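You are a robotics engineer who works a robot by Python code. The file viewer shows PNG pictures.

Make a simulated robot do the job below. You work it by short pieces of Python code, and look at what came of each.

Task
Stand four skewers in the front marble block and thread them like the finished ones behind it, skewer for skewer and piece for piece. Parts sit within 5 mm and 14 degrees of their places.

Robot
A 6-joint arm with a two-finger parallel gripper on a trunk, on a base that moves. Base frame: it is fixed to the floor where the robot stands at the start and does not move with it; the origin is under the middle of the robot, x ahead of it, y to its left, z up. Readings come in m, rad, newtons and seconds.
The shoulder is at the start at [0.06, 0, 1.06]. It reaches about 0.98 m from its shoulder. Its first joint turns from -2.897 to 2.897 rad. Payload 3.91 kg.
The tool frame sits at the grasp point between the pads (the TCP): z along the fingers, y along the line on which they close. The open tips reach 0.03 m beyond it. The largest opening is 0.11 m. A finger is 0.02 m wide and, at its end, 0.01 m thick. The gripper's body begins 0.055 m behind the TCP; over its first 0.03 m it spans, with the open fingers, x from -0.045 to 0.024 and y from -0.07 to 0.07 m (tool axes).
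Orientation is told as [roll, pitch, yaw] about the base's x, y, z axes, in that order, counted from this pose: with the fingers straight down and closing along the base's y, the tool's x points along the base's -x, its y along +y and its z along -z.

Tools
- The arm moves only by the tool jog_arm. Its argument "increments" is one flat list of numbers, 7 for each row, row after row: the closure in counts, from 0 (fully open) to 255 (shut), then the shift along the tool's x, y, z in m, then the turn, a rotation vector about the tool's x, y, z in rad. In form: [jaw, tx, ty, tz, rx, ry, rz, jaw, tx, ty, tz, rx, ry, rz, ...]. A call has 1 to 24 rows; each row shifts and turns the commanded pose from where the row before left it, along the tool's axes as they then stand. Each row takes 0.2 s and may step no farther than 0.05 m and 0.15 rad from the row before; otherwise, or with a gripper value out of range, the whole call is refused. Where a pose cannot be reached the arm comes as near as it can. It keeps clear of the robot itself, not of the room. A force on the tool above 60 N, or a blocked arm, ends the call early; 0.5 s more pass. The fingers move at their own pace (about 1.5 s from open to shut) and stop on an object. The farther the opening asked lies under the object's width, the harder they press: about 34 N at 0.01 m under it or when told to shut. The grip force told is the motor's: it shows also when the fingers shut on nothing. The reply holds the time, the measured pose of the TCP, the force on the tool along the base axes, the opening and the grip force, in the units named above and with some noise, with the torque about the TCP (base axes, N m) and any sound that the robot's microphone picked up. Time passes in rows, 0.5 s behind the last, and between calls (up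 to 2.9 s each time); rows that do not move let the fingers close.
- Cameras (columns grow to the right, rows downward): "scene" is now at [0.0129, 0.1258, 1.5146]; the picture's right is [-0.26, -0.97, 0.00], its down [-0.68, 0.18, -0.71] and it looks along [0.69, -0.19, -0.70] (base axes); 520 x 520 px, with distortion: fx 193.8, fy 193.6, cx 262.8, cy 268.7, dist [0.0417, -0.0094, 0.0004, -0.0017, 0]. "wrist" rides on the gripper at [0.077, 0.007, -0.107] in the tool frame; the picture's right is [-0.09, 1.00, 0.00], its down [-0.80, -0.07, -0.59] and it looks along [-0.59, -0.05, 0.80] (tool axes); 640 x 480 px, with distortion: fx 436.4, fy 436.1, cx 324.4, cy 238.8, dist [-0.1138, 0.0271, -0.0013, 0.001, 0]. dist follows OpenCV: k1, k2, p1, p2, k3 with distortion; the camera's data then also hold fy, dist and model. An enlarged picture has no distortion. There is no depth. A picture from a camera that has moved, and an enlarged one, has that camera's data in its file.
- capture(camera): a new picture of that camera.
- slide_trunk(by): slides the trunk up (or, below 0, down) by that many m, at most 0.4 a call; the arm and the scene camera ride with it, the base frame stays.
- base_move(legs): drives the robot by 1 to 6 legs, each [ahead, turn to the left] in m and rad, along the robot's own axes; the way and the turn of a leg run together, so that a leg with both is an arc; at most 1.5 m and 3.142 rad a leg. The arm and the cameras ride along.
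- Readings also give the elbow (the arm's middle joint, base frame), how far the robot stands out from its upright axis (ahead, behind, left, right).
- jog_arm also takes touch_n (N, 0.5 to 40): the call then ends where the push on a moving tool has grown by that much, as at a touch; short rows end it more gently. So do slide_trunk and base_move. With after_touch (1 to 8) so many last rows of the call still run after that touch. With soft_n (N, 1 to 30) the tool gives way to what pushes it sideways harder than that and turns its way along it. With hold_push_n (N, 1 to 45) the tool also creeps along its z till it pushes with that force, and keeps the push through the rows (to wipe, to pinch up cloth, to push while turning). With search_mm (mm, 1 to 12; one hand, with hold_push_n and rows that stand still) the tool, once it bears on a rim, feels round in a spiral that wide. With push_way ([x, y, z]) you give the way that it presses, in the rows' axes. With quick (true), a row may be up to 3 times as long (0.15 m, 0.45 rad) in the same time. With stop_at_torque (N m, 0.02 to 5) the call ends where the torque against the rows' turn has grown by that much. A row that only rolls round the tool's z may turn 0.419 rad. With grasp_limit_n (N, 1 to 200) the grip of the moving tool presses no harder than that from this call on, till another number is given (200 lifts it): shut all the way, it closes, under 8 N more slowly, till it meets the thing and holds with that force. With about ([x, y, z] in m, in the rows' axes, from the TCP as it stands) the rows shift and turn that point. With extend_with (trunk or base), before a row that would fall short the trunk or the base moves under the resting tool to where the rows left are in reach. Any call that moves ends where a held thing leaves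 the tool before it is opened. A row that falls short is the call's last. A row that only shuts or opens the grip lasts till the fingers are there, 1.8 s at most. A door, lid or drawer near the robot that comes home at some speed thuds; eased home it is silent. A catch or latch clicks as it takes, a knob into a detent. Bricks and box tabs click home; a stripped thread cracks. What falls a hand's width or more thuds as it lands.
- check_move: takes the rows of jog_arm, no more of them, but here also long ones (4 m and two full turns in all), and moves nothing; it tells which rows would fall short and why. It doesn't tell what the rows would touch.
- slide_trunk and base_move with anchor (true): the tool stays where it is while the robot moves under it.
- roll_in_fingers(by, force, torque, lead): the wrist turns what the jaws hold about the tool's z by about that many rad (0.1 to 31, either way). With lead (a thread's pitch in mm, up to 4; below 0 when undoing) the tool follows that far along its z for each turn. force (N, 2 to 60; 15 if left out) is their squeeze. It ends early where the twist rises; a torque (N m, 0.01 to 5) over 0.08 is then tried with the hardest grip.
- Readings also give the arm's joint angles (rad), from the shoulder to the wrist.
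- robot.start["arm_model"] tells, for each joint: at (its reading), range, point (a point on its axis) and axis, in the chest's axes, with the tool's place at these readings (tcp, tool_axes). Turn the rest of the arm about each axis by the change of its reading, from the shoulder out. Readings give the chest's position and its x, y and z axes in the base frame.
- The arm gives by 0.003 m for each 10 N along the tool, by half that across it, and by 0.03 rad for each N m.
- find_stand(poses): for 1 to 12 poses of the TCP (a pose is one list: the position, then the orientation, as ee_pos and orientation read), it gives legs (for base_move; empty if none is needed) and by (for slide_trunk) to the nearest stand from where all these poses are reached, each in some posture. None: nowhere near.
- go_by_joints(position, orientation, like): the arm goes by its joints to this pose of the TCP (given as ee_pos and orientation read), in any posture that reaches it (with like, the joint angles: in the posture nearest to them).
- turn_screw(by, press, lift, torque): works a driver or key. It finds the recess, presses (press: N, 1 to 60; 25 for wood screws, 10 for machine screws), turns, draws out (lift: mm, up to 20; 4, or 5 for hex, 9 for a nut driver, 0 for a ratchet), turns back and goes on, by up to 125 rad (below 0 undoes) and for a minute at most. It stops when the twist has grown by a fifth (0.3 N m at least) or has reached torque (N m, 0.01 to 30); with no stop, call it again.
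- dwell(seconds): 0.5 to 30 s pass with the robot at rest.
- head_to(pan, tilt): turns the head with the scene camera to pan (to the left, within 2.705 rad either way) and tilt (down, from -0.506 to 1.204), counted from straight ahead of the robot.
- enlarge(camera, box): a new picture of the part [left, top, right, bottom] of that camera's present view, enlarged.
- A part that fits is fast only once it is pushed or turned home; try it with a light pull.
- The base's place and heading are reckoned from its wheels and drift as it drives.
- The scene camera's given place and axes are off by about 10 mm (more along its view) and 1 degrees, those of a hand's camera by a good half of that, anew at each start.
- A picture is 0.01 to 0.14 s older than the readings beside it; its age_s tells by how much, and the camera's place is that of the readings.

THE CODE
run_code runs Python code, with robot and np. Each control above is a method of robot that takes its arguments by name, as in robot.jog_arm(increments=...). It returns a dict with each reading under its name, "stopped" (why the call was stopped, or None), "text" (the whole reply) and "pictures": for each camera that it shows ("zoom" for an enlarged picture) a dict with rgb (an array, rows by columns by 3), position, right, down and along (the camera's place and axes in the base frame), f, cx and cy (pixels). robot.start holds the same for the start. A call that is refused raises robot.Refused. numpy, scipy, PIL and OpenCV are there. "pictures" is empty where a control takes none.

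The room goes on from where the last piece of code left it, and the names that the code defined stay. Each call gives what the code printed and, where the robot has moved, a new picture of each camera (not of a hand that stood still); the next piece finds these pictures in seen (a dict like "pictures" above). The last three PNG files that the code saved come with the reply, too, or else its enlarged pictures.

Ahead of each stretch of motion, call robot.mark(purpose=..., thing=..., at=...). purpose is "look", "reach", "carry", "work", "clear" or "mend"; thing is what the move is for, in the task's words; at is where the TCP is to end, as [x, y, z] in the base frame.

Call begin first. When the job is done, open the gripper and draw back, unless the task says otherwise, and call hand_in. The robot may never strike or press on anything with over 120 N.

Request:
begin()

```text
The code runs in /workdir/runs/start0.
clock: 0.0
ee_pos: [0.3218, -0.3525, 1.1967]
orientation: [0.001, 0.0, 0.0]
wrist_force: [0.3, -0.4, -0.2]
moment: [0.01, -0.02, 0.03]
finger_gap: 0.1102
grasp_force: 0.0
joint angles: [0.932, 0.084, 0.0, 1.737, 0.0, 1.323, -0.932]
elbow: [0.099, -0.0575, 1.4548]
trunk travel left (down, up): [-0.485, 0.125]
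robot x, y, heading: [0.0008, 0.0004, -0.002]
stands out: [0.376, 0.26, 0.263, 0.422]
chest position: [-0.0003, 0.0005, 1.0606]
chest axes: [[1.0, 0.0, 0.0], [0.0, 1.0, 0.0], [0.0, 0.0, 1.0]]
head pan, tilt: [-0.264, 0.775]
at 0 s; pictures: scene, wrist
```

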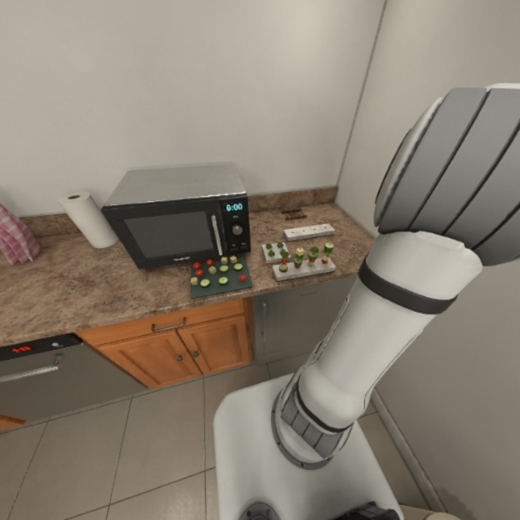

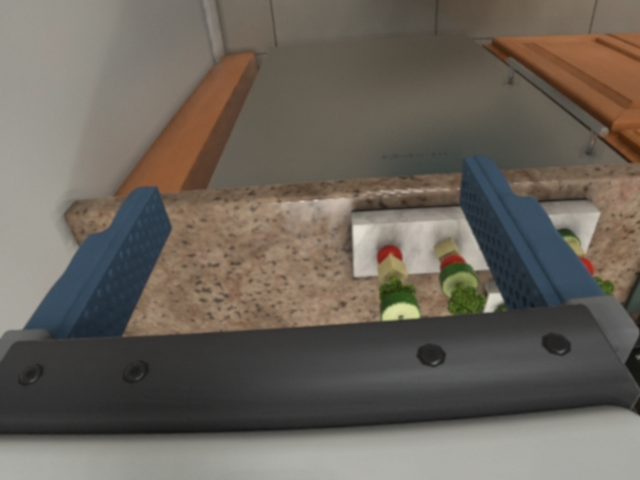

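```python
import json
print({k:(v if k not in('pictures',) else list(v.keys())) for k,v in robot.start.items()})
for k,v in robot.start['pictures'].items():
    print(k,{a:(b if a!='rgb' else b.shape) for a,b in v.items()})
r=robot.enlarge(camera='scene',box=[180,195,350,315])
print(r['text'])
print({a:(b if a!='rgb' else b.shape) for a,b in r['pictures']['zoom'].items()})
r=robot.enlarge(camera='scene',box=[255,200,345,290])
r=robot.enlarge(camera='scene',box=[180,230,267,317])
```

```text
{'stopped': None, 'text': 'clock: 0.0\nee_pos: [0.3218, -0.3525, 1.1967]\norientation: [0.001, 0.0, 0.0]\nwrist_force: [0.3, -0.4, -0.2]\nmoment: [0.01, -0.02, 0.03]\nfinger_gap: 0.1102\ngrasp_force: 0.0\njoint angles: [0.932, 0.084, 0.0, 1.737, 0.0, 1.323, -0.932]\nelbow: [0.099, -0.0575, 1.4548]\ntrunk travel left (down, up): [-0.485, 0.125]\nrobot x, y, heading: [0.0008, 0.0004, -0.002]\nstands out: [0.376, 0.26, 0.263, 0.422]\nchest position: [-0.0003, 0.0005, 1.0606]\nchest axes: [[1.0, 0.0, 0.0], [0.0, 1.0, 0.0], [0.0, 0.0, 1.0]]\nhead pan, tilt: [-0.264, 0.775]', 'clock': 0.0, 'ee_pos': [0.3218, -0.3525, 1.1967], 'orientation': [0.001, 0.0, 0.0], 'wrist_force': [0.3, -0.4, -0.2], 'moment': [0.01, -0.02, 0.03], 'finger_gap': 0.1102, 'grasp_force': 0.0, 'joint angles': [0.932, 0.084, 0.0, 1.737, 0.0, 1.323, -0.932], 'elbow': [0.099, -0.0575, 1.4548], 'trunk travel left (down, up)': [-0.485, 0.125], 'robot x, y, heading': [0.0008, 0.0004, -0.002], 'stands out': [0.376, 0.26, 0.263, 0.422], 'chest position': [-0.0003, 0.0005, 1.0606], 'chest axes': [[1.0, 0.0, 0.0], [0.0, 1.0, 0.0], [0.0, 0.0, 1.0]], 'head pan, tilt': [-0.264, 0.775], 'pictures': ['scene', 'wrist'], 'arm_model': {'at': [0.93131, 0.08378, 0.0, 1.73573, 0.0, 1.32209, -0.93131], 'range': [[-2.86234, 2.86234], [-1.46608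, 2.05949], [0.0, 0.0], [0.03491, 2.56563], [-2.86234, 2.86234], [-2.00713, 2.00713], [-3.00197, 3.00197]], 'point': [[0.06, 0.0, -0.1598], [0.06, 0.0, 0.0002], [0.0659, -0.008, 0.1197], [0.1024, -0.057, 0.3956], [0.1764, -0.1566, 0.4031], [0.3219, -0.3523, 0.3412], [0.3219, -0.3523, 0.2712]], 'axis': [[0.0, 0.0, -1.0], [0.8024, 0.5967, 0.0], [0.0, 0.0, 0.0], [0.8024, 0.5967, 0.0], [0.5784, -0.7778, -0.2461], [0.8024, 0.5968, -0.0001], [0.0, -0.0001, -1.0]], 'slides': [False, False, False, False, False, False, False], 'tcp': [0.3219, -0.3523, 0.1362], 'tool_axes': [[-1.0, 0.0, 0.0], [0.0, 1.0, -0.0001], [0.0, -0.0001, -1.0]]}}
scene {'position': array([0.0129, 0.1258, 1.5146]), 'right': array([-0.2606, -0.9654,  0.    ]), 'down': array([-0.6753,  0.1823, -0.7147]), 'along': array([ 0.69  , -0.1862, -0.6995]), 'f': 193.8, 'cx': 262.8, 'cy': 268.7, 'fy': 193.6, 'dist': array([ 0.0417, -0.0094,  0.0004, -0.0017,  0.    ]), 'model': 'radial', 'age_s': 0.13, 'rgb': (520, 520, 3)}
wrist {'position': array([ 0.2437, -0.3462,  1.3024]), 'right': array([ 0.0884,  0.9961, -0.0014]), 'down': array([ 0.8007, -0.0702,  0.5948]), 'along': array([ 0.5924, -0.0537, -0.8038]), 'f': 436.4, 'cx': 324.4, 'cy': 238.8, 'fy': 436.1, 'dist': array([-0.1138,  0.0271, -0.0013,  0.001 ,  0.    ]), 'model': 'radial', 'age_s': 0.103, 'rgb': (480, 640, 3)}
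3.08 times; it has an f, cx and cy of its own
{'position': array([0.0129, 0.1258, 1.5146]), 'right': array([-0.2606, -0.9654,  0.    ]), 'down': array([-0.6753,  0.1823, -0.7147]), 'along': array([ 0.69  , -0.1862, -0.6995]), 'f': 597.4, 'cx': 252.8, 'cy': 301.7, 'age_s': 0.13, 'rgb': (520, 520, 3)}
at 0 s; pictures: 002_zoom.png, 003_zoom.png, 004_zoom.png
```

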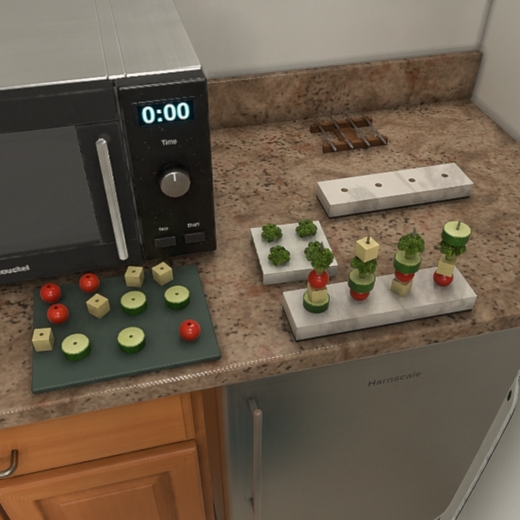

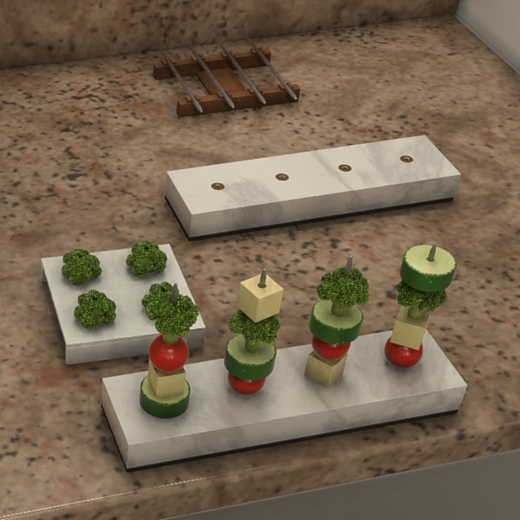

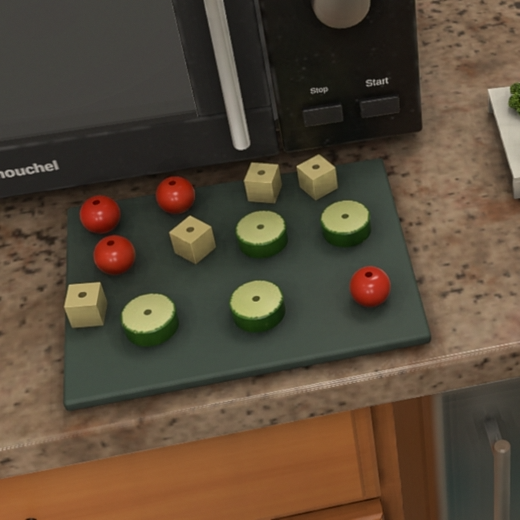

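```python
from PIL import Image
import cv2, os
print(os.getcwd(), os.listdir('.'))
Z={}
def zoom(name,cam,box,up=2,save=True):
    r=robot.enlarge(camera=cam,box=box); p=r['pictures']['zoom']; Z[name]=p
    if save:
        im=Image.fromarray(p['rgb']); im=im.resize((im.width*up,im.height*up),Image.LANCZOS); im.save(name+'.png')
    print(name,r['text'],p['f'],p['cx'],p['cy'],p['rgb'].shape)
    return p
zoom('rack','scene',[270,195,320,245])
zoom('fin','scene',[268,222,342,296])
zoom('wfin','wrist',[340,180,640,330],up=2)
```

```text
/workdir/runs/start0 ['now.json', '.link', '.new', '.mark', '.shown', 'printed.txt', 'pics']
rack 10.44 times; it has an f, cx and cy of its own 2022.5 -75.5 766.3 (520, 520, 3)
fin 7.03 times; it has an f, cx and cy of its own 1363.2 -35.5 328.1 (520, 520, 3)
wfin 2.00 times; it has an f, cx and cy of its own 872.6 -31.3 204.4 (480, 640, 3)
at 0 s; pictures: rack.png, fin.png, wfin.png
```

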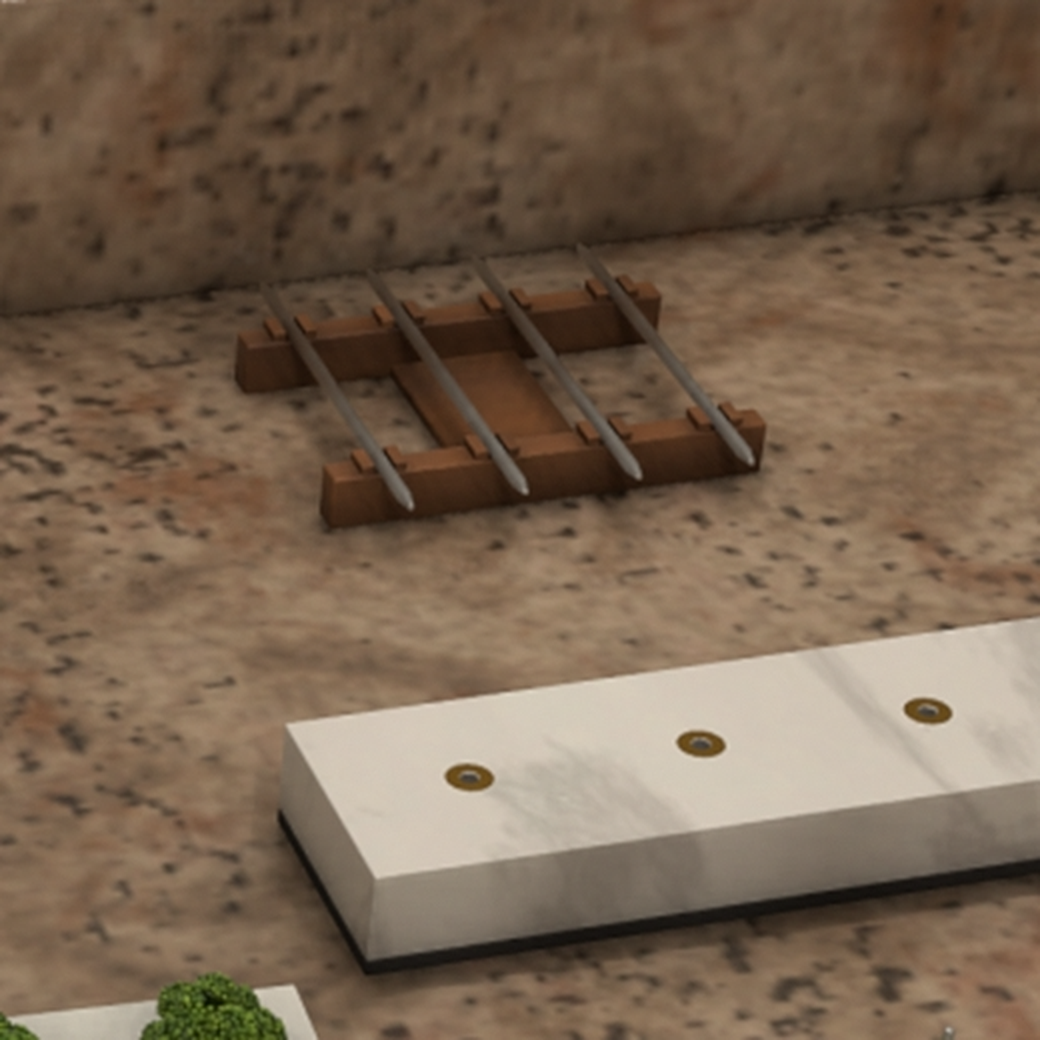

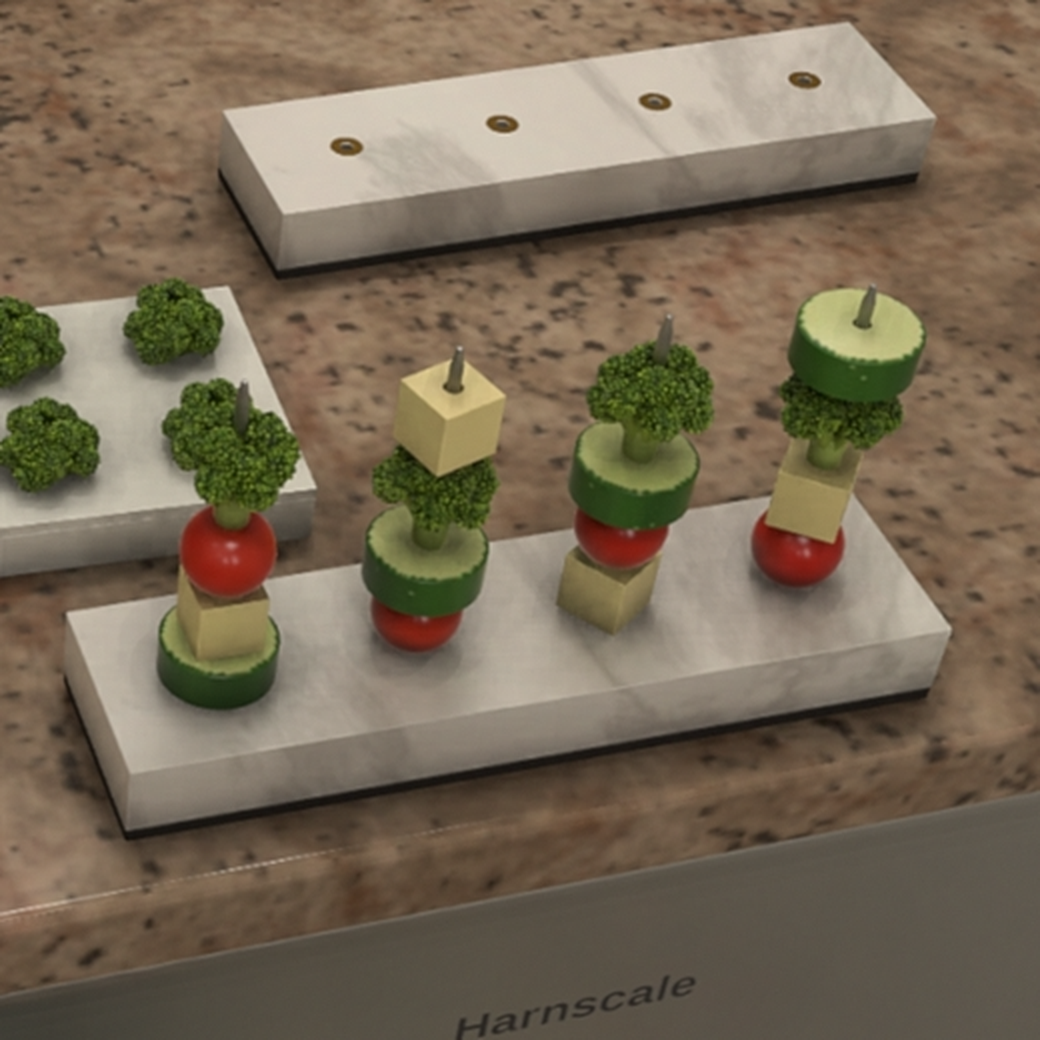

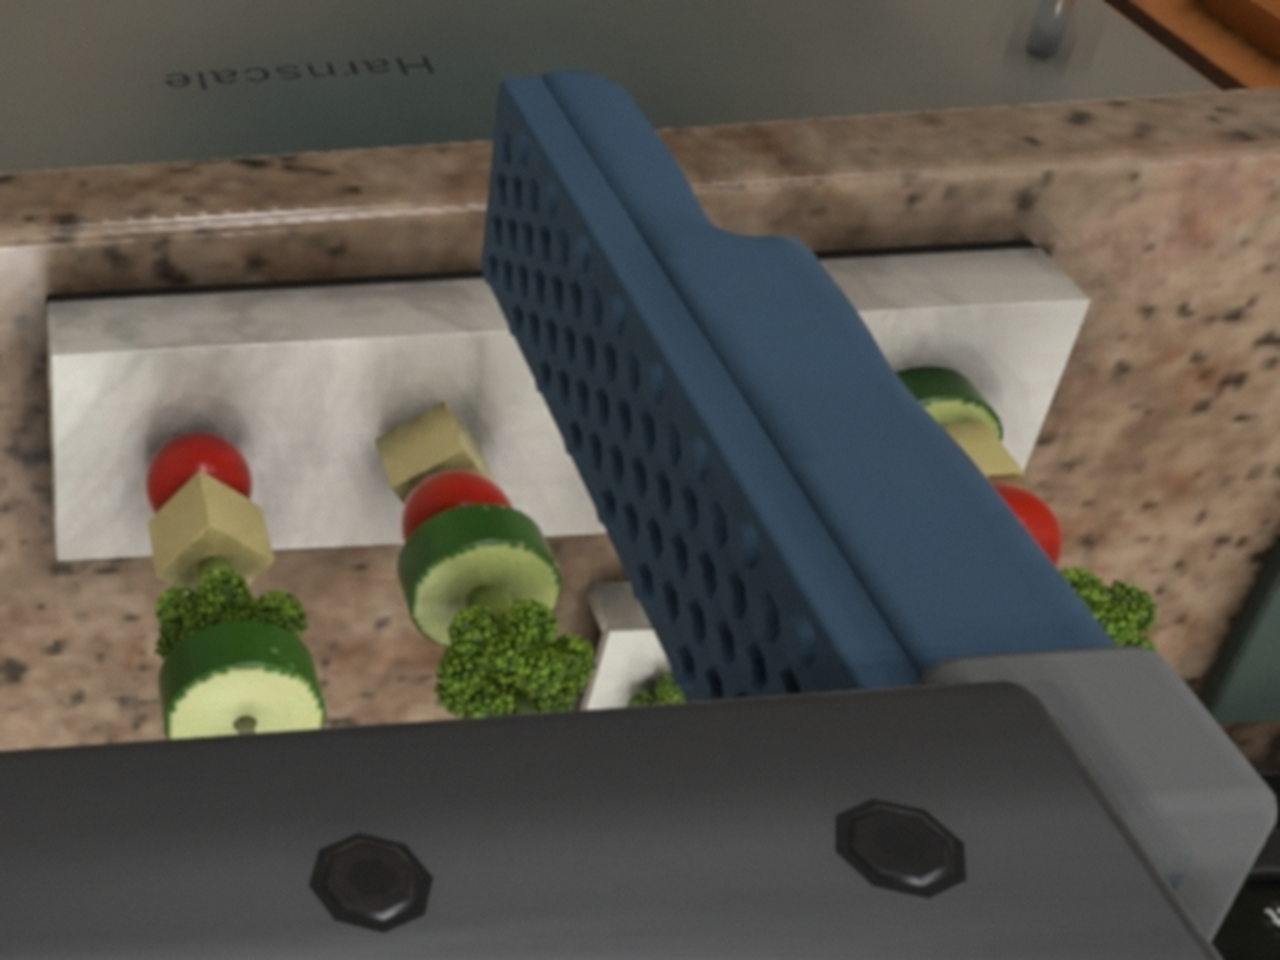

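```python
def ray(p,u,v,up=1):
    u=(u+0.5)/up-0.5; v=(v+0.5)/up-0.5
    x=(u-p['cx'])/p['f']; y=(v-p['cy'])/p.get('fy',p['f'])
    if 'dist' in p and p['dist'] is not None:
        K=np.array([[p['f'],0,p['cx']],[0,p.get('fy',p['f']),p['cy']],[0,0,1]])
        x,y=cv2.undistortPointsIter(np.array([[[u,v]]],float),K,np.array(p['dist']),None,None,(3,100,1e-9))[0,0]
    d=x*np.array(p['right'])+y*np.array(p['down'])+np.array(p['along'])
    return np.array(p['position'],float),d/np.linalg.norm(d)
def tri(rays):
    A=np.zeros((3,3));b=np.zeros(3)
    for o,d in rays:
        M=np.eye(3)-np.outer(d,d);A+=M;b+=M@o
    X=np.linalg.solve(A,b)
    return X,[float(np.linalg.norm(np.cross(X-o,d))) for o,d in rays]
def onz(r,z):
    o,d=r; return o+d*(z-o[2])/d[2]
def proj(p,X,up=1):
    q=np.array(X)-p['position']; x=q@p['right']/(q@p['along']); y=q@p['down']/(q@p['along'])
    if 'dist' in p and p['dist'] is not None:
        k1,k2,p1,p2,k3=p['dist']; r2=x*x+y*y; s=1+k1*r2+k2*r2*r2+k3*r2**3
        x,y=x*s+2*p1*x*y+p2*(r2+2*x*x), y*s+p1*(r2+2*y*y)+2*p2*x*y
    u=p['cx']+p['f']*x; v=p['cy']+p.get('fy',p['f'])*y
    return np.array([(u+.5)*up-.5,(v+.5)*up-.5])
np.set_printoptions(precision=4,suppress=True,linewidth=160)
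for a,b in [((949,629),(52,352)),((133,770),(1088,298)),((927,694),(48,297)),((127,836),(1035,245))]:
    print(tri([ray(Z['fin'],*a,2),ray(Z['wfin'],*b,2)]))
print(Z['wfin'].keys())
```

```text
(array([ 0.5131, -0.3387,  0.9266]), [0.006953143261591627, 0.006953143261591625])
(array([ 0.5172, -0.0741,  0.9309]), [0.007546423752511838, 0.00754642375251186])
(array([ 0.5125, -0.3384,  0.8995]), [0.006341695703230682, 0.006341695703230719])
(array([ 0.5175, -0.0738,  0.9031]), [0.0068308080300721495, 0.006830808030072095])
dict_keys(['position', 'right', 'down', 'along', 'f', 'cx', 'cy', 'age_s', 'rgb'])
at 0 s; pictures: none, as the robot has not moved
```

```python
zc=0.901
F=Z['fin'];Rk=Z['rack']
print('holes',[onz(ray(F,*a,2),zc+.027) for a in [(346,146),(502,124),(655,101),(804,80)]])
print('blk corners',[onz(ray(F,*a,2),zc+.027) for a in [(224,110),(284,213),(935,117),(848,23)]])
print('blk bottom',[onz(ray(F,*a,2),zc) for a in [(219,178),(277,278),(917,180)]])
print('fin corners',[onz(ray(F,*a,2),zc+.027) for a in [(66,613),(133,770),(949,629)]])
print('fin bottom',[onz(ray(F,*a,2),zc) for a in [(64,682),(127,837),(927,695)]])
print('rack bottom',[onz(ray(Rk,*a,2),zc) for a in [(236,381),(243,393),(329,529),(760,468)]])
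for z in (0.015,0.02,0.025):
  print(z,'rack top',[onz(ray(Rk,*a,2),zc+z) for a in [(246,345),(332,474),(766,421)]])
print('near tips',[onz(ray(Rk,*a,2),zc+.022) for a in [(411,508),(526,492),(640,477),(753,463)]])
print('far tips',[onz(ray(Rk,*a,2),zc+.022) for a in [(264,286),(369,270),(474,257),(579,244)]])
print('splash',[onz(ray(Rk,*a,2),zc) for a in [(0,315),(1040,192)]])
zoom('board','scene',[182,240,256,314])
zoom('broc','scene',[257,232,297,272])
zoom('wide','scene',[200,130,400,330])
```

```text
holes [array([ 0.8184, -0.2557,  0.928 ]), array([ 0.8168, -0.319 ,  0.928 ]), array([ 0.8161, -0.3829,  0.928 ]), array([ 0.8145, -0.4459,  0.928 ])]
blk corners [array([ 0.8538, -0.2191,  0.928 ]), array([ 0.7834, -0.2176,  0.928 ]), array([ 0.7777, -0.4821,  0.928 ]), array([ 0.8478, -0.4833,  0.928 ])]
blk bottom [array([ 0.8477, -0.217 ,  0.901 ]), array([ 0.7802, -0.2162,  0.901 ]), array([ 0.7751, -0.4805,  0.901 ])]
fin corners [array([ 0.5993, -0.0766,  0.928 ]), array([ 0.5297, -0.0759,  0.928 ]), array([ 0.5208, -0.3395,  0.928 ])]
fin bottom [array([ 0.5959, -0.0759,  0.901 ]), array([ 0.5277, -0.0748,  0.901 ]), array([ 0.5189, -0.3385,  0.901 ])]
rack bottom [array([ 1.0738, -0.2829,  0.901 ]), array([ 1.0662, -0.2826,  0.901 ]), array([ 0.9846, -0.2807,  0.901 ]), array([ 0.9839, -0.416 ,  0.901 ])]
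0.015 rack top [array([ 1.0678, -0.283 ,  0.916 ]), array([ 0.9893, -0.282 ,  0.916 ]), array([ 0.9847, -0.4157,  0.916 ])]
0.02 rack top [array([ 1.059 , -0.2796,  0.921 ]), array([ 0.9811, -0.2786,  0.921 ]), array([ 0.9766, -0.4112,  0.921 ])]
0.025 rack top [array([ 1.0502, -0.2762,  0.926 ]), array([ 0.973 , -0.2752,  0.926 ]), array([ 0.9685, -0.4067,  0.926 ])]
near tips [array([ 0.9544, -0.2924,  0.923 ]), array([ 0.9541, -0.327 ,  0.923 ]), array([ 0.9534, -0.3615,  0.923 ]), array([ 0.9522, -0.3958,  0.923 ])]
far tips [array([ 1.0889, -0.2956,  0.923 ]), array([ 1.0902, -0.3302,  0.923 ]), array([ 1.0897, -0.3644,  0.923 ]), array([ 1.0892, -0.3989,  0.923 ])]
splash [array([ 1.1325, -0.2252,  0.901 ]), array([ 1.1235, -0.5783,  0.901 ])]
board 7.03 times; it has an f, cx and cy of its own 1363.2 565.2 202.0 (520, 520, 3)
broc 13.00 times; it has an f, cx and cy of its own 2519.0 75.3 476.6 (520, 520, 3)
wide 2.63 times; it has an f, cx and cy of its own 510.5 164.0 359.2 (520, 520, 3)
at 0 s; pictures: board.png, broc.png, wide.png
```

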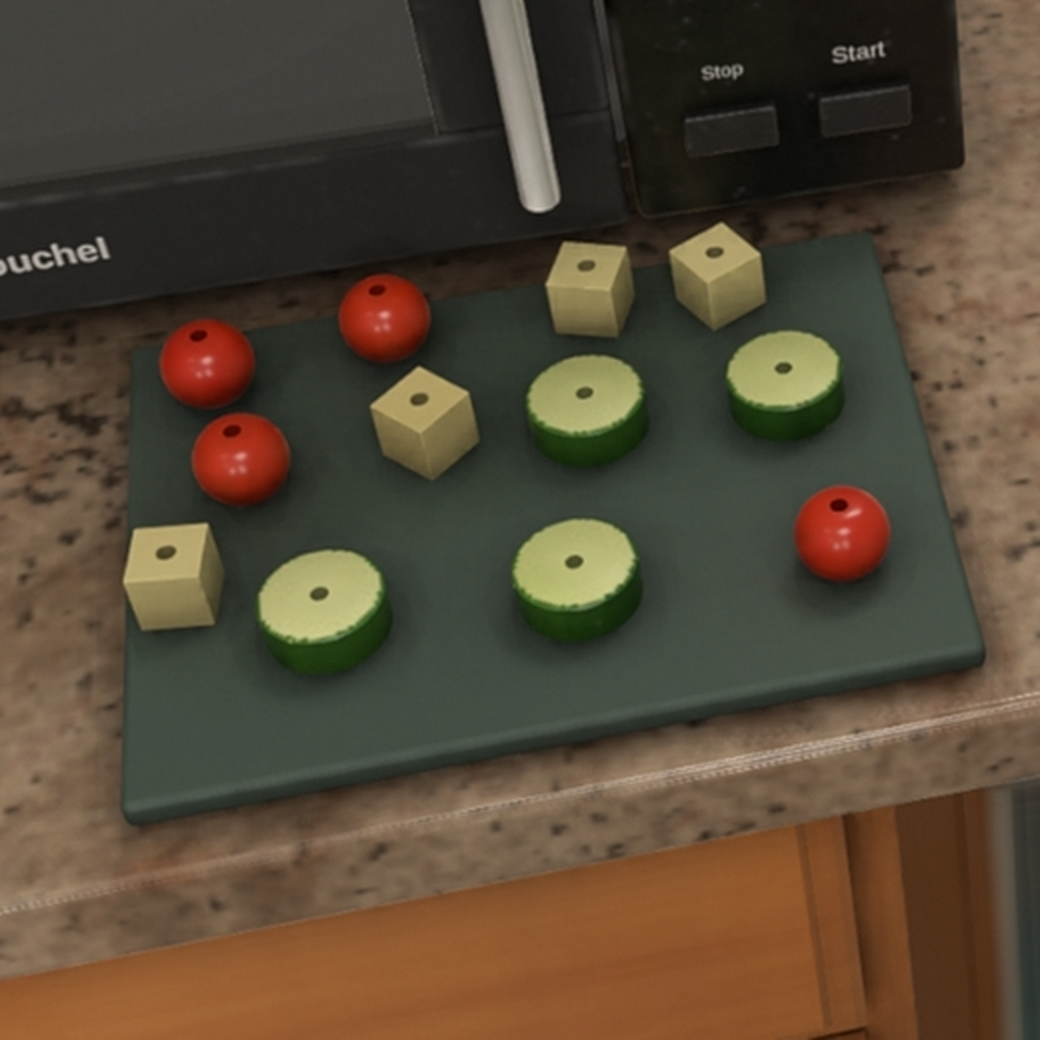

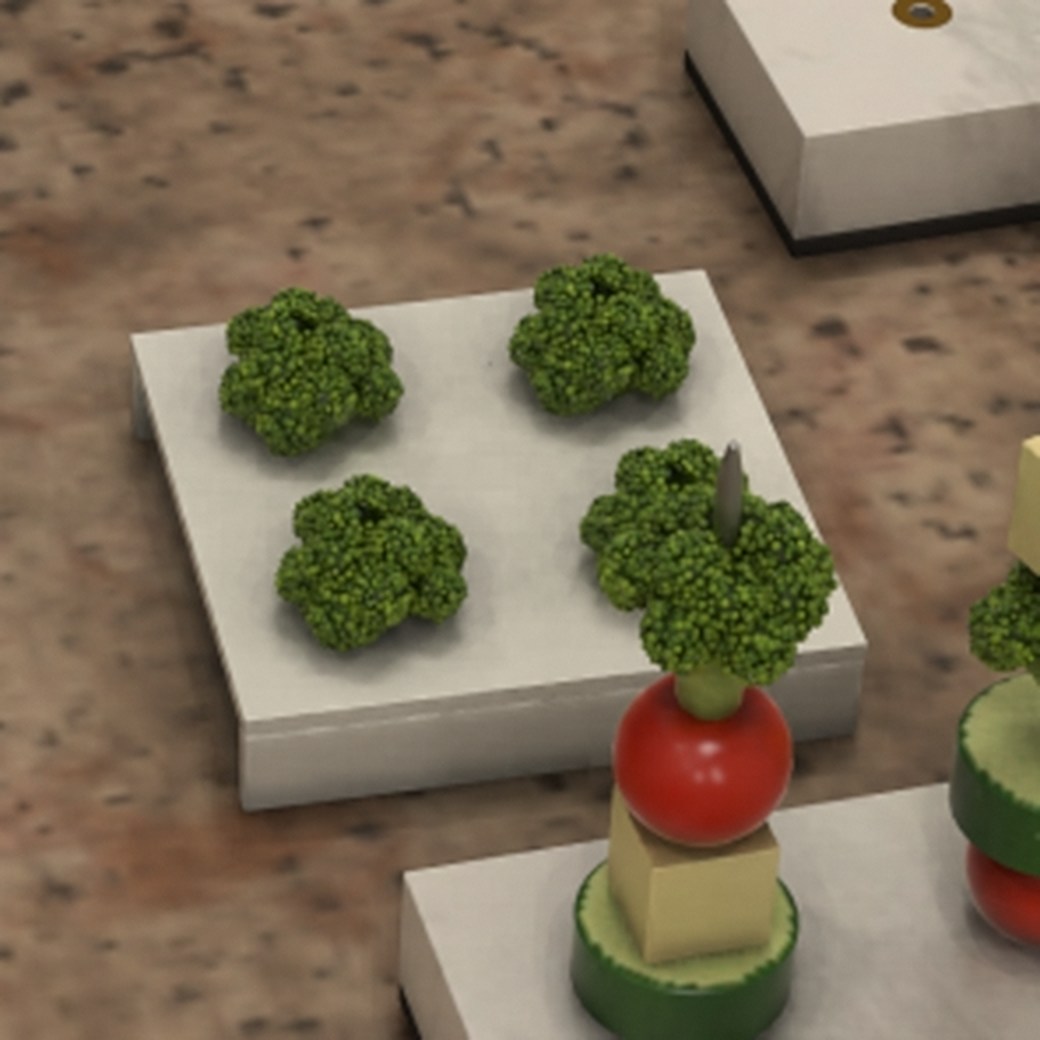

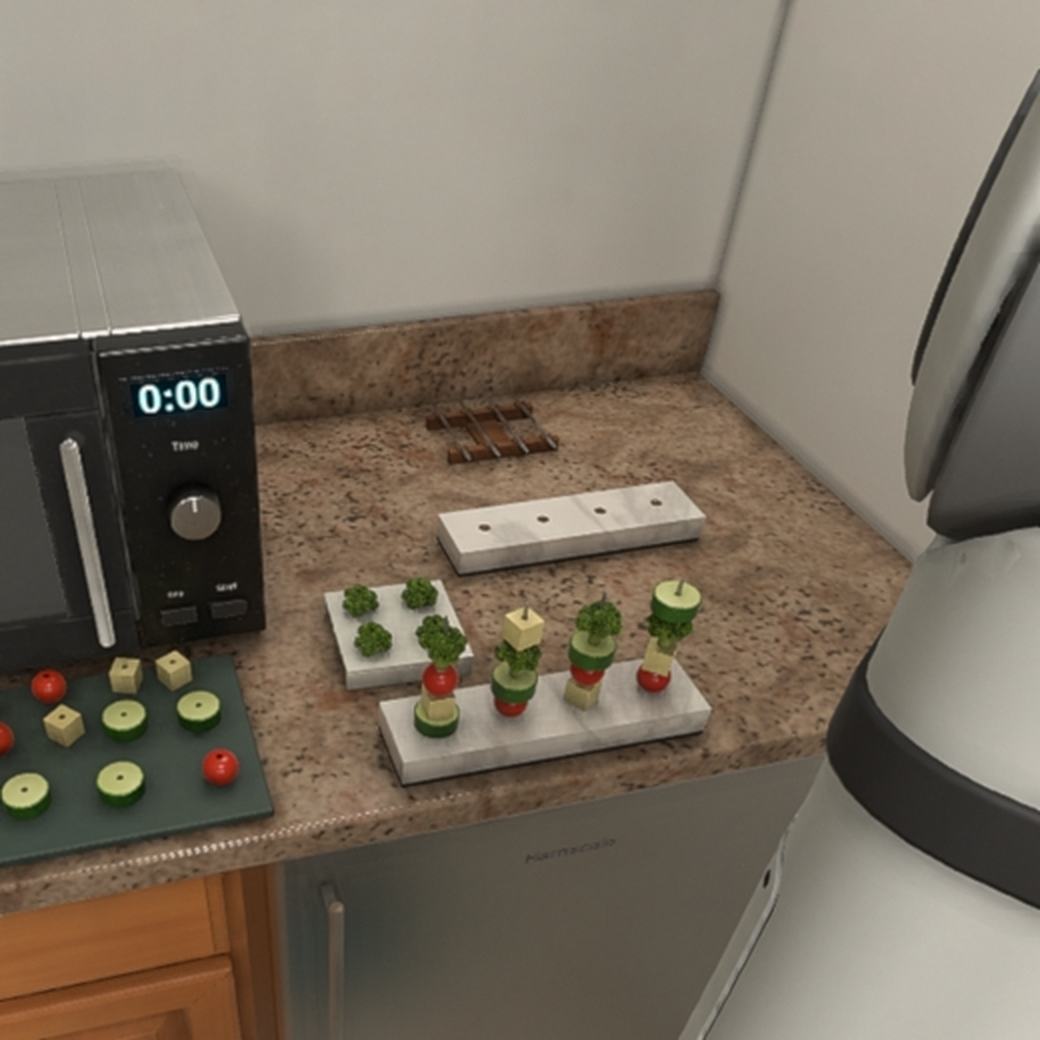

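```python
B=Z['board'];W=Z['wide'];Br=Z['broc']
zb=zc+0.008
print('board',[onz(ray(B,*a,2),zb) for a in [(131,353),(124,806),(983,648),(872,233)]])
for n,a,h in [('T1',(198,335),.029),('T2',(377,289),.029),('T3',(232,431),.029),('T4',(839,505),.029),('C1',(166,552),.024),('C2',(419,399),.024),('C3',(586,266),.024),('C4',(714,252),.024),('K1',(319,594),.017),('K2',(574,562),.017),('K3',(585,393),.017),('K4',(783,368),.017)]:
    print(n,onz(ray(B,*a,2),zb+h))
print('cube1 top',[onz(ray(B,*a,2),zb+.024) for a in [(133,529),(208,523),(203,578),(124,584)]],[onz(ray(B,*a,2),zb) for a in [(141,630),(215,625)]])
print('cuc',[onz(ray(B,*a,2),zb+.017) for a in [(513,570),(637,558)]])
print('tom',[onz(ray(B,*a,2),zb+.015) for a in [(795,533),(890,533)]])
print('mw bottom',[onz(ray(B,*a,2),zc+.012) for a in [(0,320),(640,217),(963,167)]])
p0=onz(ray(B,963,167,2),zc+.012)
def onx(r,x):
    o,d=r; return o+d*(x-o[0])/d[0]
def ony(r,y):
    o,d=r; return o+d*(y-o[1])/d[1]
print('mw top',onx(ray(W,246,335,2),p0[0]),onx(ray(W,240,318,2),p0[0]+.01), 'knob',onx(ray(W,195,517,2),p0[0]-.02), 'handle',onx(ray(W,107,645,2),p0[0]-.035),onx(ray(W,69,440,2),p0[0]-.035))
print('side wall',[onz(ray(W,*a,2),zc) for a in [(700,375),(910,567)]], 'splash top',onx(ray(W,716,293,2),1.125))
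print('broc tray',[onz(ray(Br,*a,2),zc+.024) for a in [(132,335),(243,722),(866,643),(705,269)]],[onz(ray(Br,*a,2),zc) for a in [(243,810),(855,735)]])
print('broc',[onz(ray(Br,*a,2),zc+.046) for a in [(303,320),(604,283),(368,513),(678,470)]])
for u,v in [(244,381),(459,346),(669,315),(872,286)]:
    print(onx(ray(F,u,v,2),0.561))
print('edge',[onz(ray(W,*a,2),zc) for a in [(0,885),(400,805),(800,737)]])
```

```text
board [array([0.7177, 0.2709, 0.909 ]), array([0.5297, 0.2742, 0.909 ]), array([0.5237, 0.0325, 0.909 ]), array([0.7135, 0.0277, 0.909 ])]
T1 [0.6869 0.2439 0.938 ]
T2 [0.6941 0.1887 0.938 ]
T3 [0.6408 0.2351 0.938 ]
T4 [0.5634 0.0653 0.938 ]
C1 [0.6004 0.2561 0.933 ]
C2 [0.6456 0.1804 0.933 ]
C3 [0.6938 0.1236 0.933 ]
C4 [0.6898 0.0828 0.933 ]
K1 [0.5791 0.2153 0.926 ]
K2 [0.5724 0.1429 0.926 ]
K3 [0.6425 0.1311 0.926 ]
K4 [0.6376 0.07   0.926 ]
cube1 top [array([0.6123, 0.2652, 0.933 ]), array([0.6091, 0.244 , 0.933 ]), array([0.5873, 0.246 , 0.933 ]), array([0.5908, 0.2679, 0.933 ])] [array([0.5947, 0.269 , 0.909 ]), array([0.591, 0.248, 0.909])]
cuc [array([0.5739, 0.1604, 0.926 ]), array([0.5692, 0.125 , 0.926 ])]
tom [array([0.5689, 0.0785, 0.924 ]), array([0.5616, 0.0514, 0.924 ])]
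mw bottom [array([0.7403, 0.3111, 0.913 ]), array([0.7375, 0.1028, 0.913 ]), array([ 0.735 , -0.0089,  0.913 ])]
mw top [ 0.735  -0.0065  1.1923] [ 0.745  -0.0046  1.201 ] knob [0.715  0.0472 1.0576] handle [0.7    0.1345 0.955 ] [0.7    0.1326 1.1463]
side wall [array([ 1.1132, -0.6752,  0.901 ]), array([ 0.6771, -0.6636,  0.901 ])] splash top [ 1.125  -0.6752  1.0032]
broc tray [array([ 0.7588, -0.0717,  0.925 ]), array([ 0.6464, -0.0619,  0.925 ]), array([ 0.6378, -0.175 ,  0.925 ]), array([ 0.7501, -0.1846,  0.925 ])] [array([ 0.6494, -0.063 ,  0.901 ]), array([ 0.6397, -0.1762,  0.901 ])]
broc [array([ 0.7271, -0.096 ,  0.947 ]), array([ 0.7234, -0.1534,  0.947 ]), array([ 0.6704, -0.0914,  0.947 ]), array([ 0.6675, -0.1483,  0.947 ])]
[ 0.561  -0.112   1.0425]
[ 0.561  -0.176   1.0417]
[ 0.561  -0.2408  1.0397]
[ 0.561  -0.3058  1.0373]
edge [array([0.5123, 0.2417, 0.901 ]), array([ 0.5094, -0.0668,  0.901 ]), array([ 0.4934, -0.416 ,  0.901 ])]
at 0 s; pictures: none, as the robot has not moved
```

```python
from scipy.spatial.transform import Rotation as Rot
from scipy.optimize import least_squares
am=robot.start['arm_model']
AT=np.array(am['at']);PT=np.array(am['point']);AX=np.array(am['axis']);RG=np.array(am['range'])
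R0=np.diag([-1.,1,-1])
T0=np.eye(4);T0[:3,:3]=Rot.from_matrix(np.array(am['tool_axes']).T).as_matrix();T0[:3,3]=am['tcp']
def fk(q,allp=False):
    T=np.eye(4);pts=[]
    for i in range(7):
        pts.append(T[:3,:3]@PT[i]+T[:3,3])
        if i==2: continue
        R=Rot.from_rotvec(AX[i]/np.linalg.norm(AX[i])*(q[i]-AT[i])).as_matrix()
        A=np.eye(4);A[:3,:3]=R;A[:3,3]=PT[i]-R@PT[i];T=T@A
    return (T@T0,np.array(pts)) if allp else T@T0
def Rz(a): return Rot.from_euler('z',a).as_matrix()
def Ry(a): return Rot.from_euler('y',a).as_matrix()
def hand(tilt,az=0,roll=0):
    return Rz(np.radians(az))@Ry(-np.radians(tilt))@R0@Rz(np.radians(roll))
idx=[0,1,3,4,5,6]
def ik(p,R,base,q0):
    bx,by,bh,bz=base
    pl=Rz(-bh)@(np.array(p)-[bx,by,bz]);Rl=Rz(-bh)@R
    def f(x):
        q=np.zeros(7);q[idx]=x;T=fk(q)
        return np.r_[T[:3,3]-pl,0.3*Rot.from_matrix(T[:3,:3].T@Rl).as_rotvec()]
    s=least_squares(f,np.array(q0)[idx]);q=np.zeros(7);q[idx]=s.x
    return q,np.linalg.norm(s.fun)
print(hand(45))
def tcp_for(pt,R,d=0.02): return np.array(pt)-R[:,2]*d
poses={'rackL':((1.025,-.295,.923),hand(45,0,180)),'rackR':((1.025,-.40,.923),hand(45,0,180)),'rackLup':((1.0,-.295,1.03),hand(45,0,180)),
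'h1':((.817,-.256,.94),hand(42)),'h4':((.817,-.446,.94),hand(42)),'h1up':((.817,-.256,1.08),hand(42)),'h4up':((.817,-.446,1.08),hand(42)),'h4br':((.817,-.446,1.08),hand(0)),
'T4':((.563,.065,.92),hand(42)),'C1':((.6,.256,.92),hand(42,-8)),'C3':((.694,.124,.92),hand(42,-20)),'C4':((.69,.083,.92),hand(42,40)),'br':((.67,-.09,.94),hand(0))}
for base in [(0.12,-0.15,0,1.06),(0.13,-0.11,-0.3,1.06),(0.12,-0.2,0,1.06),(0.12,-0.15,0,1.16)]:
    print(base)
    for n,(p,R) in poses.items():
        az=-(np.arctan2(p[1]-base[1],p[0]-base[0]-.2)-base[2])
        q0=[az,0.5,0,1.5,0,0.6,3.0 if 'rack' in n else 0]
        q,e=ik(tcp_for(p,R),R,base,q0)
        print('  ',n,np.round(q,2),round(e,4),'LIM' if ((q<RG[:,0]-1e-6)|(q>RG[:,1]+1e-6)).any() else '')
for i in range(4):
    r=robot.capture(camera='wrist');p=r['pictures']['wrist'];print(r.get('ee_pos'),r.get('orientation'),p['position'],p['along'],p['right'])
print(r['text'])
```

```text
[[-0.7071  0.      0.7071]
 [ 0.      1.      0.    ]
 [-0.7071  0.     -0.7071]]
(0.12, -0.15, 0, 1.06)
   rackL [0.21 1.03 0.   1.07 0.5  0.31 2.51] 0.0 
   rackR [0.35 1.12 0.   0.87 0.58 0.46 2.36] 0.0 
   rackLup [0.22 0.84 0.   1.14 0.38 0.42 2.64] 0.0 
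   h1 [ 0.21  0.56  0.    1.93 -1.1  -0.16  0.94] 0.0 
   h4 [ 0.55  0.69  0.    1.68  1.26  0.37 -1.66] 0.0 
   h1up [ 0.21  0.34  0.    1.82  0.52  0.29 -0.66] 0.0 
   h4up [ 0.55  0.51  0.    1.57  0.74  0.54 -1.09] 0.0 
   h4br [ 0.43  0.87  0.    0.75  0.    1.51 -0.43] 0.0 
   T4 [-0.75  0.33  0.    2.49  1.1  -0.54 -0.43] 0.0 
   C1 [-1.01  0.61  0.    1.91 -1.24  0.7   2.18] 0.0 
   C3 [-0.72  0.59  0.    1.95 -1.31  0.65  2.19] 0.0 
   C4 [-0.33  0.47  0.    2.2  -0.83 -0.33  0.53] 0.0 
   br [-0.12  0.45  0.    1.92  0.    0.77  0.12] 0.0 
(0.13, -0.11, -0.3, 1.06)
   rackL [-0.06  1.02  0.    1.08  0.57  0.32  2.42] 0.0 
   rackR [0.08 1.13 0.   0.86 0.61 0.48 2.32] 0.0 
   rackLup [-0.05  0.83  0.    1.15  0.44  0.43  2.56] 0.0 
   h1 [-0.04  0.56  0.    1.94 -1.19 -0.19  0.99] 0.0 
   h4 [ 0.29  0.7   0.    1.65  1.23  0.4  -1.66] 0.0 
   h1up [-0.04  0.34  0.    1.83  0.61  0.31 -0.78] 0.0 
   h4up [ 0.29  0.52  0.    1.54  0.76  0.57 -1.13] 0.0 
   h4br [ 0.17  0.89  0.    0.72  0.    1.53 -0.47] 0.0 
   T4 [-1.01  0.3   0.    2.55  1.01 -0.54 -0.37] 0.0 
   C1 [-1.29  0.57  0.    1.99 -1.3   0.68  2.23] 0.0 
   C3 [-0.99  0.56  0.    2.02 -1.38  0.63  2.24] 0.0 
   C4 [-0.59  0.45  0.    2.24 -0.87 -0.36  0.52] 0.0 
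   br [-0.38  0.43  0.    1.95  0.    0.76  0.08] 0.0 
(0.12, -0.2, 0, 1.06)
   rackL [0.14 1.   0.   1.12 0.39 0.26 2.67] 0.0 
   rackR [0.28 1.07 0.   0.98 0.56 0.38 2.41] 0.0 
   rackLup [0.14 0.81 0.   1.19 0.28 0.37 2.78] 0.0 
   h1 [ 0.11  0.55  0.    1.96 -0.68 -0.12  0.59] 0.0 
   h4 [ 0.47  0.64  0.    1.77  1.4   0.31 -1.75] 0.0 
   h1up [ 0.11  0.33  0.    1.85  0.32  0.25 -0.39] 0.0 
   h4up [ 0.47  0.45  0.    1.66  0.74  0.47 -1.04] 0.0 
   h4br [ 0.37  0.79  0.    0.91  0.    1.44 -0.37] 0.0 
   T4 [-0.85  0.38  0.    2.39  1.3  -0.55 -0.55] 0.0 
   C1 [-1.05  0.68  0.    1.76 -1.14  0.76  2.08] 0.0 
   C3 [-0.79  0.65  0.    1.83 -1.2   0.71  2.11] 0.0 
   C4 [-0.44  0.5   0.    2.14 -0.68 -0.27  0.47] 0.0 
   br [-0.22  0.47  0.    1.89  0.    0.78  0.22] 0.0 
(0.12, -0.15, 0, 1.16)
   rackL [ 0.21  1.18  0.    1.04 -2.34 -0.2   5.34] 0.0 LIM
   rackR [0.35 1.28 0.   0.84 0.74 0.37 2.18] 0.0 
   rackLup [0.22 0.95 0.   1.21 0.63 0.26 2.37] 0.0 
   h1 [ 0.21  0.76  0.    1.93 -0.49 -0.31  0.31] 0.0 
   h4 [ 0.55  0.87  0.    1.68 -1.43 -0.36  0.99] 0.0 
   h1up [ 0.21  0.49  0.    1.92 -1.68 -0.14  1.52] 0.0 
   h4up [ 0.55  0.63  0.    1.66  1.08  0.4  -1.47] 0.0 
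   h4br [ 0.43  0.9   0.    0.97  0.    1.27 -0.43] 0.0 
   T4 [-0.75  0.65  0.    2.47  0.76 -0.72 -0.02] 0.0 
   C1 [-1.01  0.81  0.    1.9  -1.47  0.66  2.47] 0.0 
   C3 [-0.72  0.8   0.    1.93 -1.57  0.63  2.51] 0.0 
   C4 [-0.33  0.72  0.    2.18 -0.51 -0.51  0.18] 0.0 
   br [-0.12  0.63  0.    1.96 -0.    0.55  0.12] 0.0 
None None [ 0.2437 -0.3462  1.3024] [ 0.5924 -0.0537 -0.8038] [ 0.0884  0.9961 -0.0014]
None None [ 0.2437 -0.3462  1.3024] [ 0.5924 -0.0537 -0.8038] [ 0.0884  0.9961 -0.0014]
None None [ 0.2437 -0.3462  1.3024] [ 0.5924 -0.0537 -0.8038] [ 0.0884  0.9961 -0.0014]
None None [ 0.2437 -0.3462  1.3024] [ 0.5924 -0.0537 -0.8038] [ 0.0884  0.9961 -0.0014]
taken
at 0 s; pictures: none, as the robot has not moved
```

```python
def yaw(p,a,b,z,up=2):
    A=onz(ray(p,*a,up),z);Bq=onz(ray(p,*b,up),z);d=Bq-A
    return round((np.degrees(np.arctan2(d[1],d[0]))+45)%90-45,1),round(float(np.linalg.norm(d)),4)
print('S1',yaw(F,(195,657),(265,648),.945))
print('S2',yaw(F,(400,379),(462,359),1.028),yaw(F,(442,417),(505,398),1.028),yaw(F,(400,379),(442,417),1.028))
print('S3',yaw(F,(558,601),(613,631),.928),yaw(F,(613,631),(651,599),.928))
print('S4',yaw(F,(767,526),(834,541),.956))
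print('C1',yaw(B,(124,584),(203,578),.933),'C2',yaw(B,(371,405),(421,433),.933),yaw(B,(421,433),(470,393),.933),'C3',yaw(B,(546,286),(619,289),.933),'C4',yaw(B,(669,253),(709,283),.933),yaw(B,(709,283),(761,254),.933))
for base in [(0.11,-0.17,0,0.92),(0.11,-0.17,0,0.82)]:
    print(base)
    for n,(p,R) in poses.items():
        az=-(np.arctan2(p[1]-base[1],p[0]-base[0]-.2)-base[2])
        q0=[az,0.5,0,1.5,0,0.6,3.0 if 'rack' in n else 0]
        q,e=ik(tcp_for(p,R),R,base,q0)
        T,P=fk(q,True)
        print('  ',n,np.round(q,2),round(e,4),'LIM' if ((q<RG[:,0]-1e-6)|(q>RG[:,1]+1e-6)).any() else '', 'elbow',P[3]+[base[0],base[1],base[3]])
im=Image.fromarray(robot.start['pictures']['scene']['rgb']).resize((1300,1300),Image.LANCZOS);im.save('s0.png')
S0=robot.start['pictures']['scene']
print('wall/floor',[onz(ray(S0,*a),0) for a in [(375,405),(440,500)]],'kick',[onz(ray(S0,*a),0) for a in [(150,390),(255,364)]])
```

```text
S1 (np.float64(-4.8), 0.0216)
S2 (np.float64(10.7), 0.021) (np.float64(8.9), 0.0207) (np.float64(14.5), 0.0196)
S3 (np.float64(32.4), 0.0201) (np.float64(29.8), 0.0206)
S4 (np.float64(-35.1), 0.0202)
C1 (np.float64(-9.1), 0.0221) C2 (np.float64(40.3), 0.0213) (np.float64(40.7), 0.021) C3 (np.float64(-18.6), 0.0235) C4 (np.float64(29.9), 0.0206) (np.float64(27.5), 0.0207)
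(0.11, -0.17, 0, 0.92)
   rackL [0.18 0.91 0.   0.91 0.24 0.56 2.81] 0.0  elbow [ 0.5037 -0.2299  1.1358]
   rackR [0.32 1.02 0.   0.69 0.35 0.7  2.64] 0.0  elbow [ 0.513  -0.2833  1.096 ]
   rackLup [0.18 0.79 0.   0.84 0.19 0.74 2.87] 0.0  elbow [ 0.4755 -0.2269  1.1748]
   h1 [ 0.17  0.36  0.    1.8   0.43  0.28 -0.54] 0.0  elbow [ 0.3428 -0.1999  1.2816]
   h4 [ 0.51  0.5   0.    1.57  0.72  0.51 -1.05] 0.0  elbow [ 0.3672 -0.2796  1.2526]
   h1up [ 0.17  0.25  0.    1.56  0.2   0.61 -0.29] 0.0  elbow [ 0.3035 -0.1931  1.2984]
   h4up [ 0.51  0.42  0.    1.32  0.47  0.8  -0.73] 0.0  elbow [ 0.342  -0.2656  1.2704]
   h4br [ 0.4   0.97  0.    0.2   0.    1.93 -0.4 ] 0.0241  elbow [ 0.4933 -0.3079  1.1148]
   T4 [-0.77  0.02  0.    2.32 -1.18  0.53  1.74] 0.0  elbow [ 0.2037 -0.1373  1.3192]
   C1 [-1.01  0.43  0.    1.74 -0.93  0.86  1.75] 0.0  elbow [0.2777 0.0014 1.2672]
   C3 [-0.73  0.41  0.    1.79 -0.95  0.81  1.72] 0.0  elbow [ 0.3132 -0.0406  1.2726]
   C4 [-0.37  0.23  0.    2.05  0.97  0.27 -1.2 ] 0.0  elbow [ 0.2905 -0.1235  1.3006]
   br [-0.16  0.31  0.    1.71  0.    1.13  0.16] 0.0  elbow [ 0.3242 -0.1453  1.2903]
(0.11, -0.17, 0, 0.82)
   rackL [0.18 0.9  0.   0.65 0.17 0.82 2.9 ] 0.0  elbow [ 0.5024 -0.2297  1.0377]
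   rackR [0.32 1.13 0.   0.2  0.26 1.06 2.79] 0.0039  elbow [ 0.5293 -0.2886  0.9551]
   rackLup [0.18 0.98 0.   0.2  0.14 1.19 2.96] 0.0018  elbow [ 0.5175 -0.2347  1.0112]
   h1 [ 0.17  0.27  0.    1.64  0.23  0.51 -0.33] 0.0  elbow [ 0.3105 -0.1943  1.1958]
   h4 [ 0.51  0.43  0.    1.41  0.52  0.71 -0.8 ] 0.0  elbow [ 0.3458 -0.2677  1.168 ]
   h1up [ 0.17  0.25  0.    1.29  0.15  0.88 -0.22] 0.0  elbow [ 0.3031 -0.193   1.1985]
   h4up [ 0.51  0.44  0.    1.01  0.38  1.06 -0.59] 0.0  elbow [ 0.3493 -0.2697  1.1656]
   h4br [ 0.4   0.86  0.    0.2   0.    1.97 -0.4 ] 0.0697  elbow [ 0.471  -0.2984  1.0532]
   T4 [-0.77 -0.12  0.    2.16 -0.81  0.7   1.3 ] 0.0  elbow [ 0.1635 -0.1763  1.2218]
   C1 [-1.01  0.34  0.    1.6  -0.8   1.02  1.52] 0.0  elbow [ 0.2599 -0.0269  1.1847]
   C3 [-0.73  0.31  0.    1.64 -0.8   0.97  1.48] 0.0  elbow [ 0.2871 -0.0642  1.1896]
   C4 [-0.37  0.12  0.    1.9   0.5   0.47 -0.7 ] 0.0  elbow [ 0.2482 -0.1398  1.2131]
   br [-0.16  0.25  0.    1.51  0.    1.38  0.16] 0.0  elbow [ 0.3042 -0.1485  1.1982]
wall/floor [array([ 0.1138, -0.6473,  0.    ]), array([-0.298 , -0.6995,  0.    ])] kick [array([0.5805, 0.7543, 0.    ]), array([0.5495, 0.0401, 0.    ])]
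at 0 s; pictures: s0.png
```

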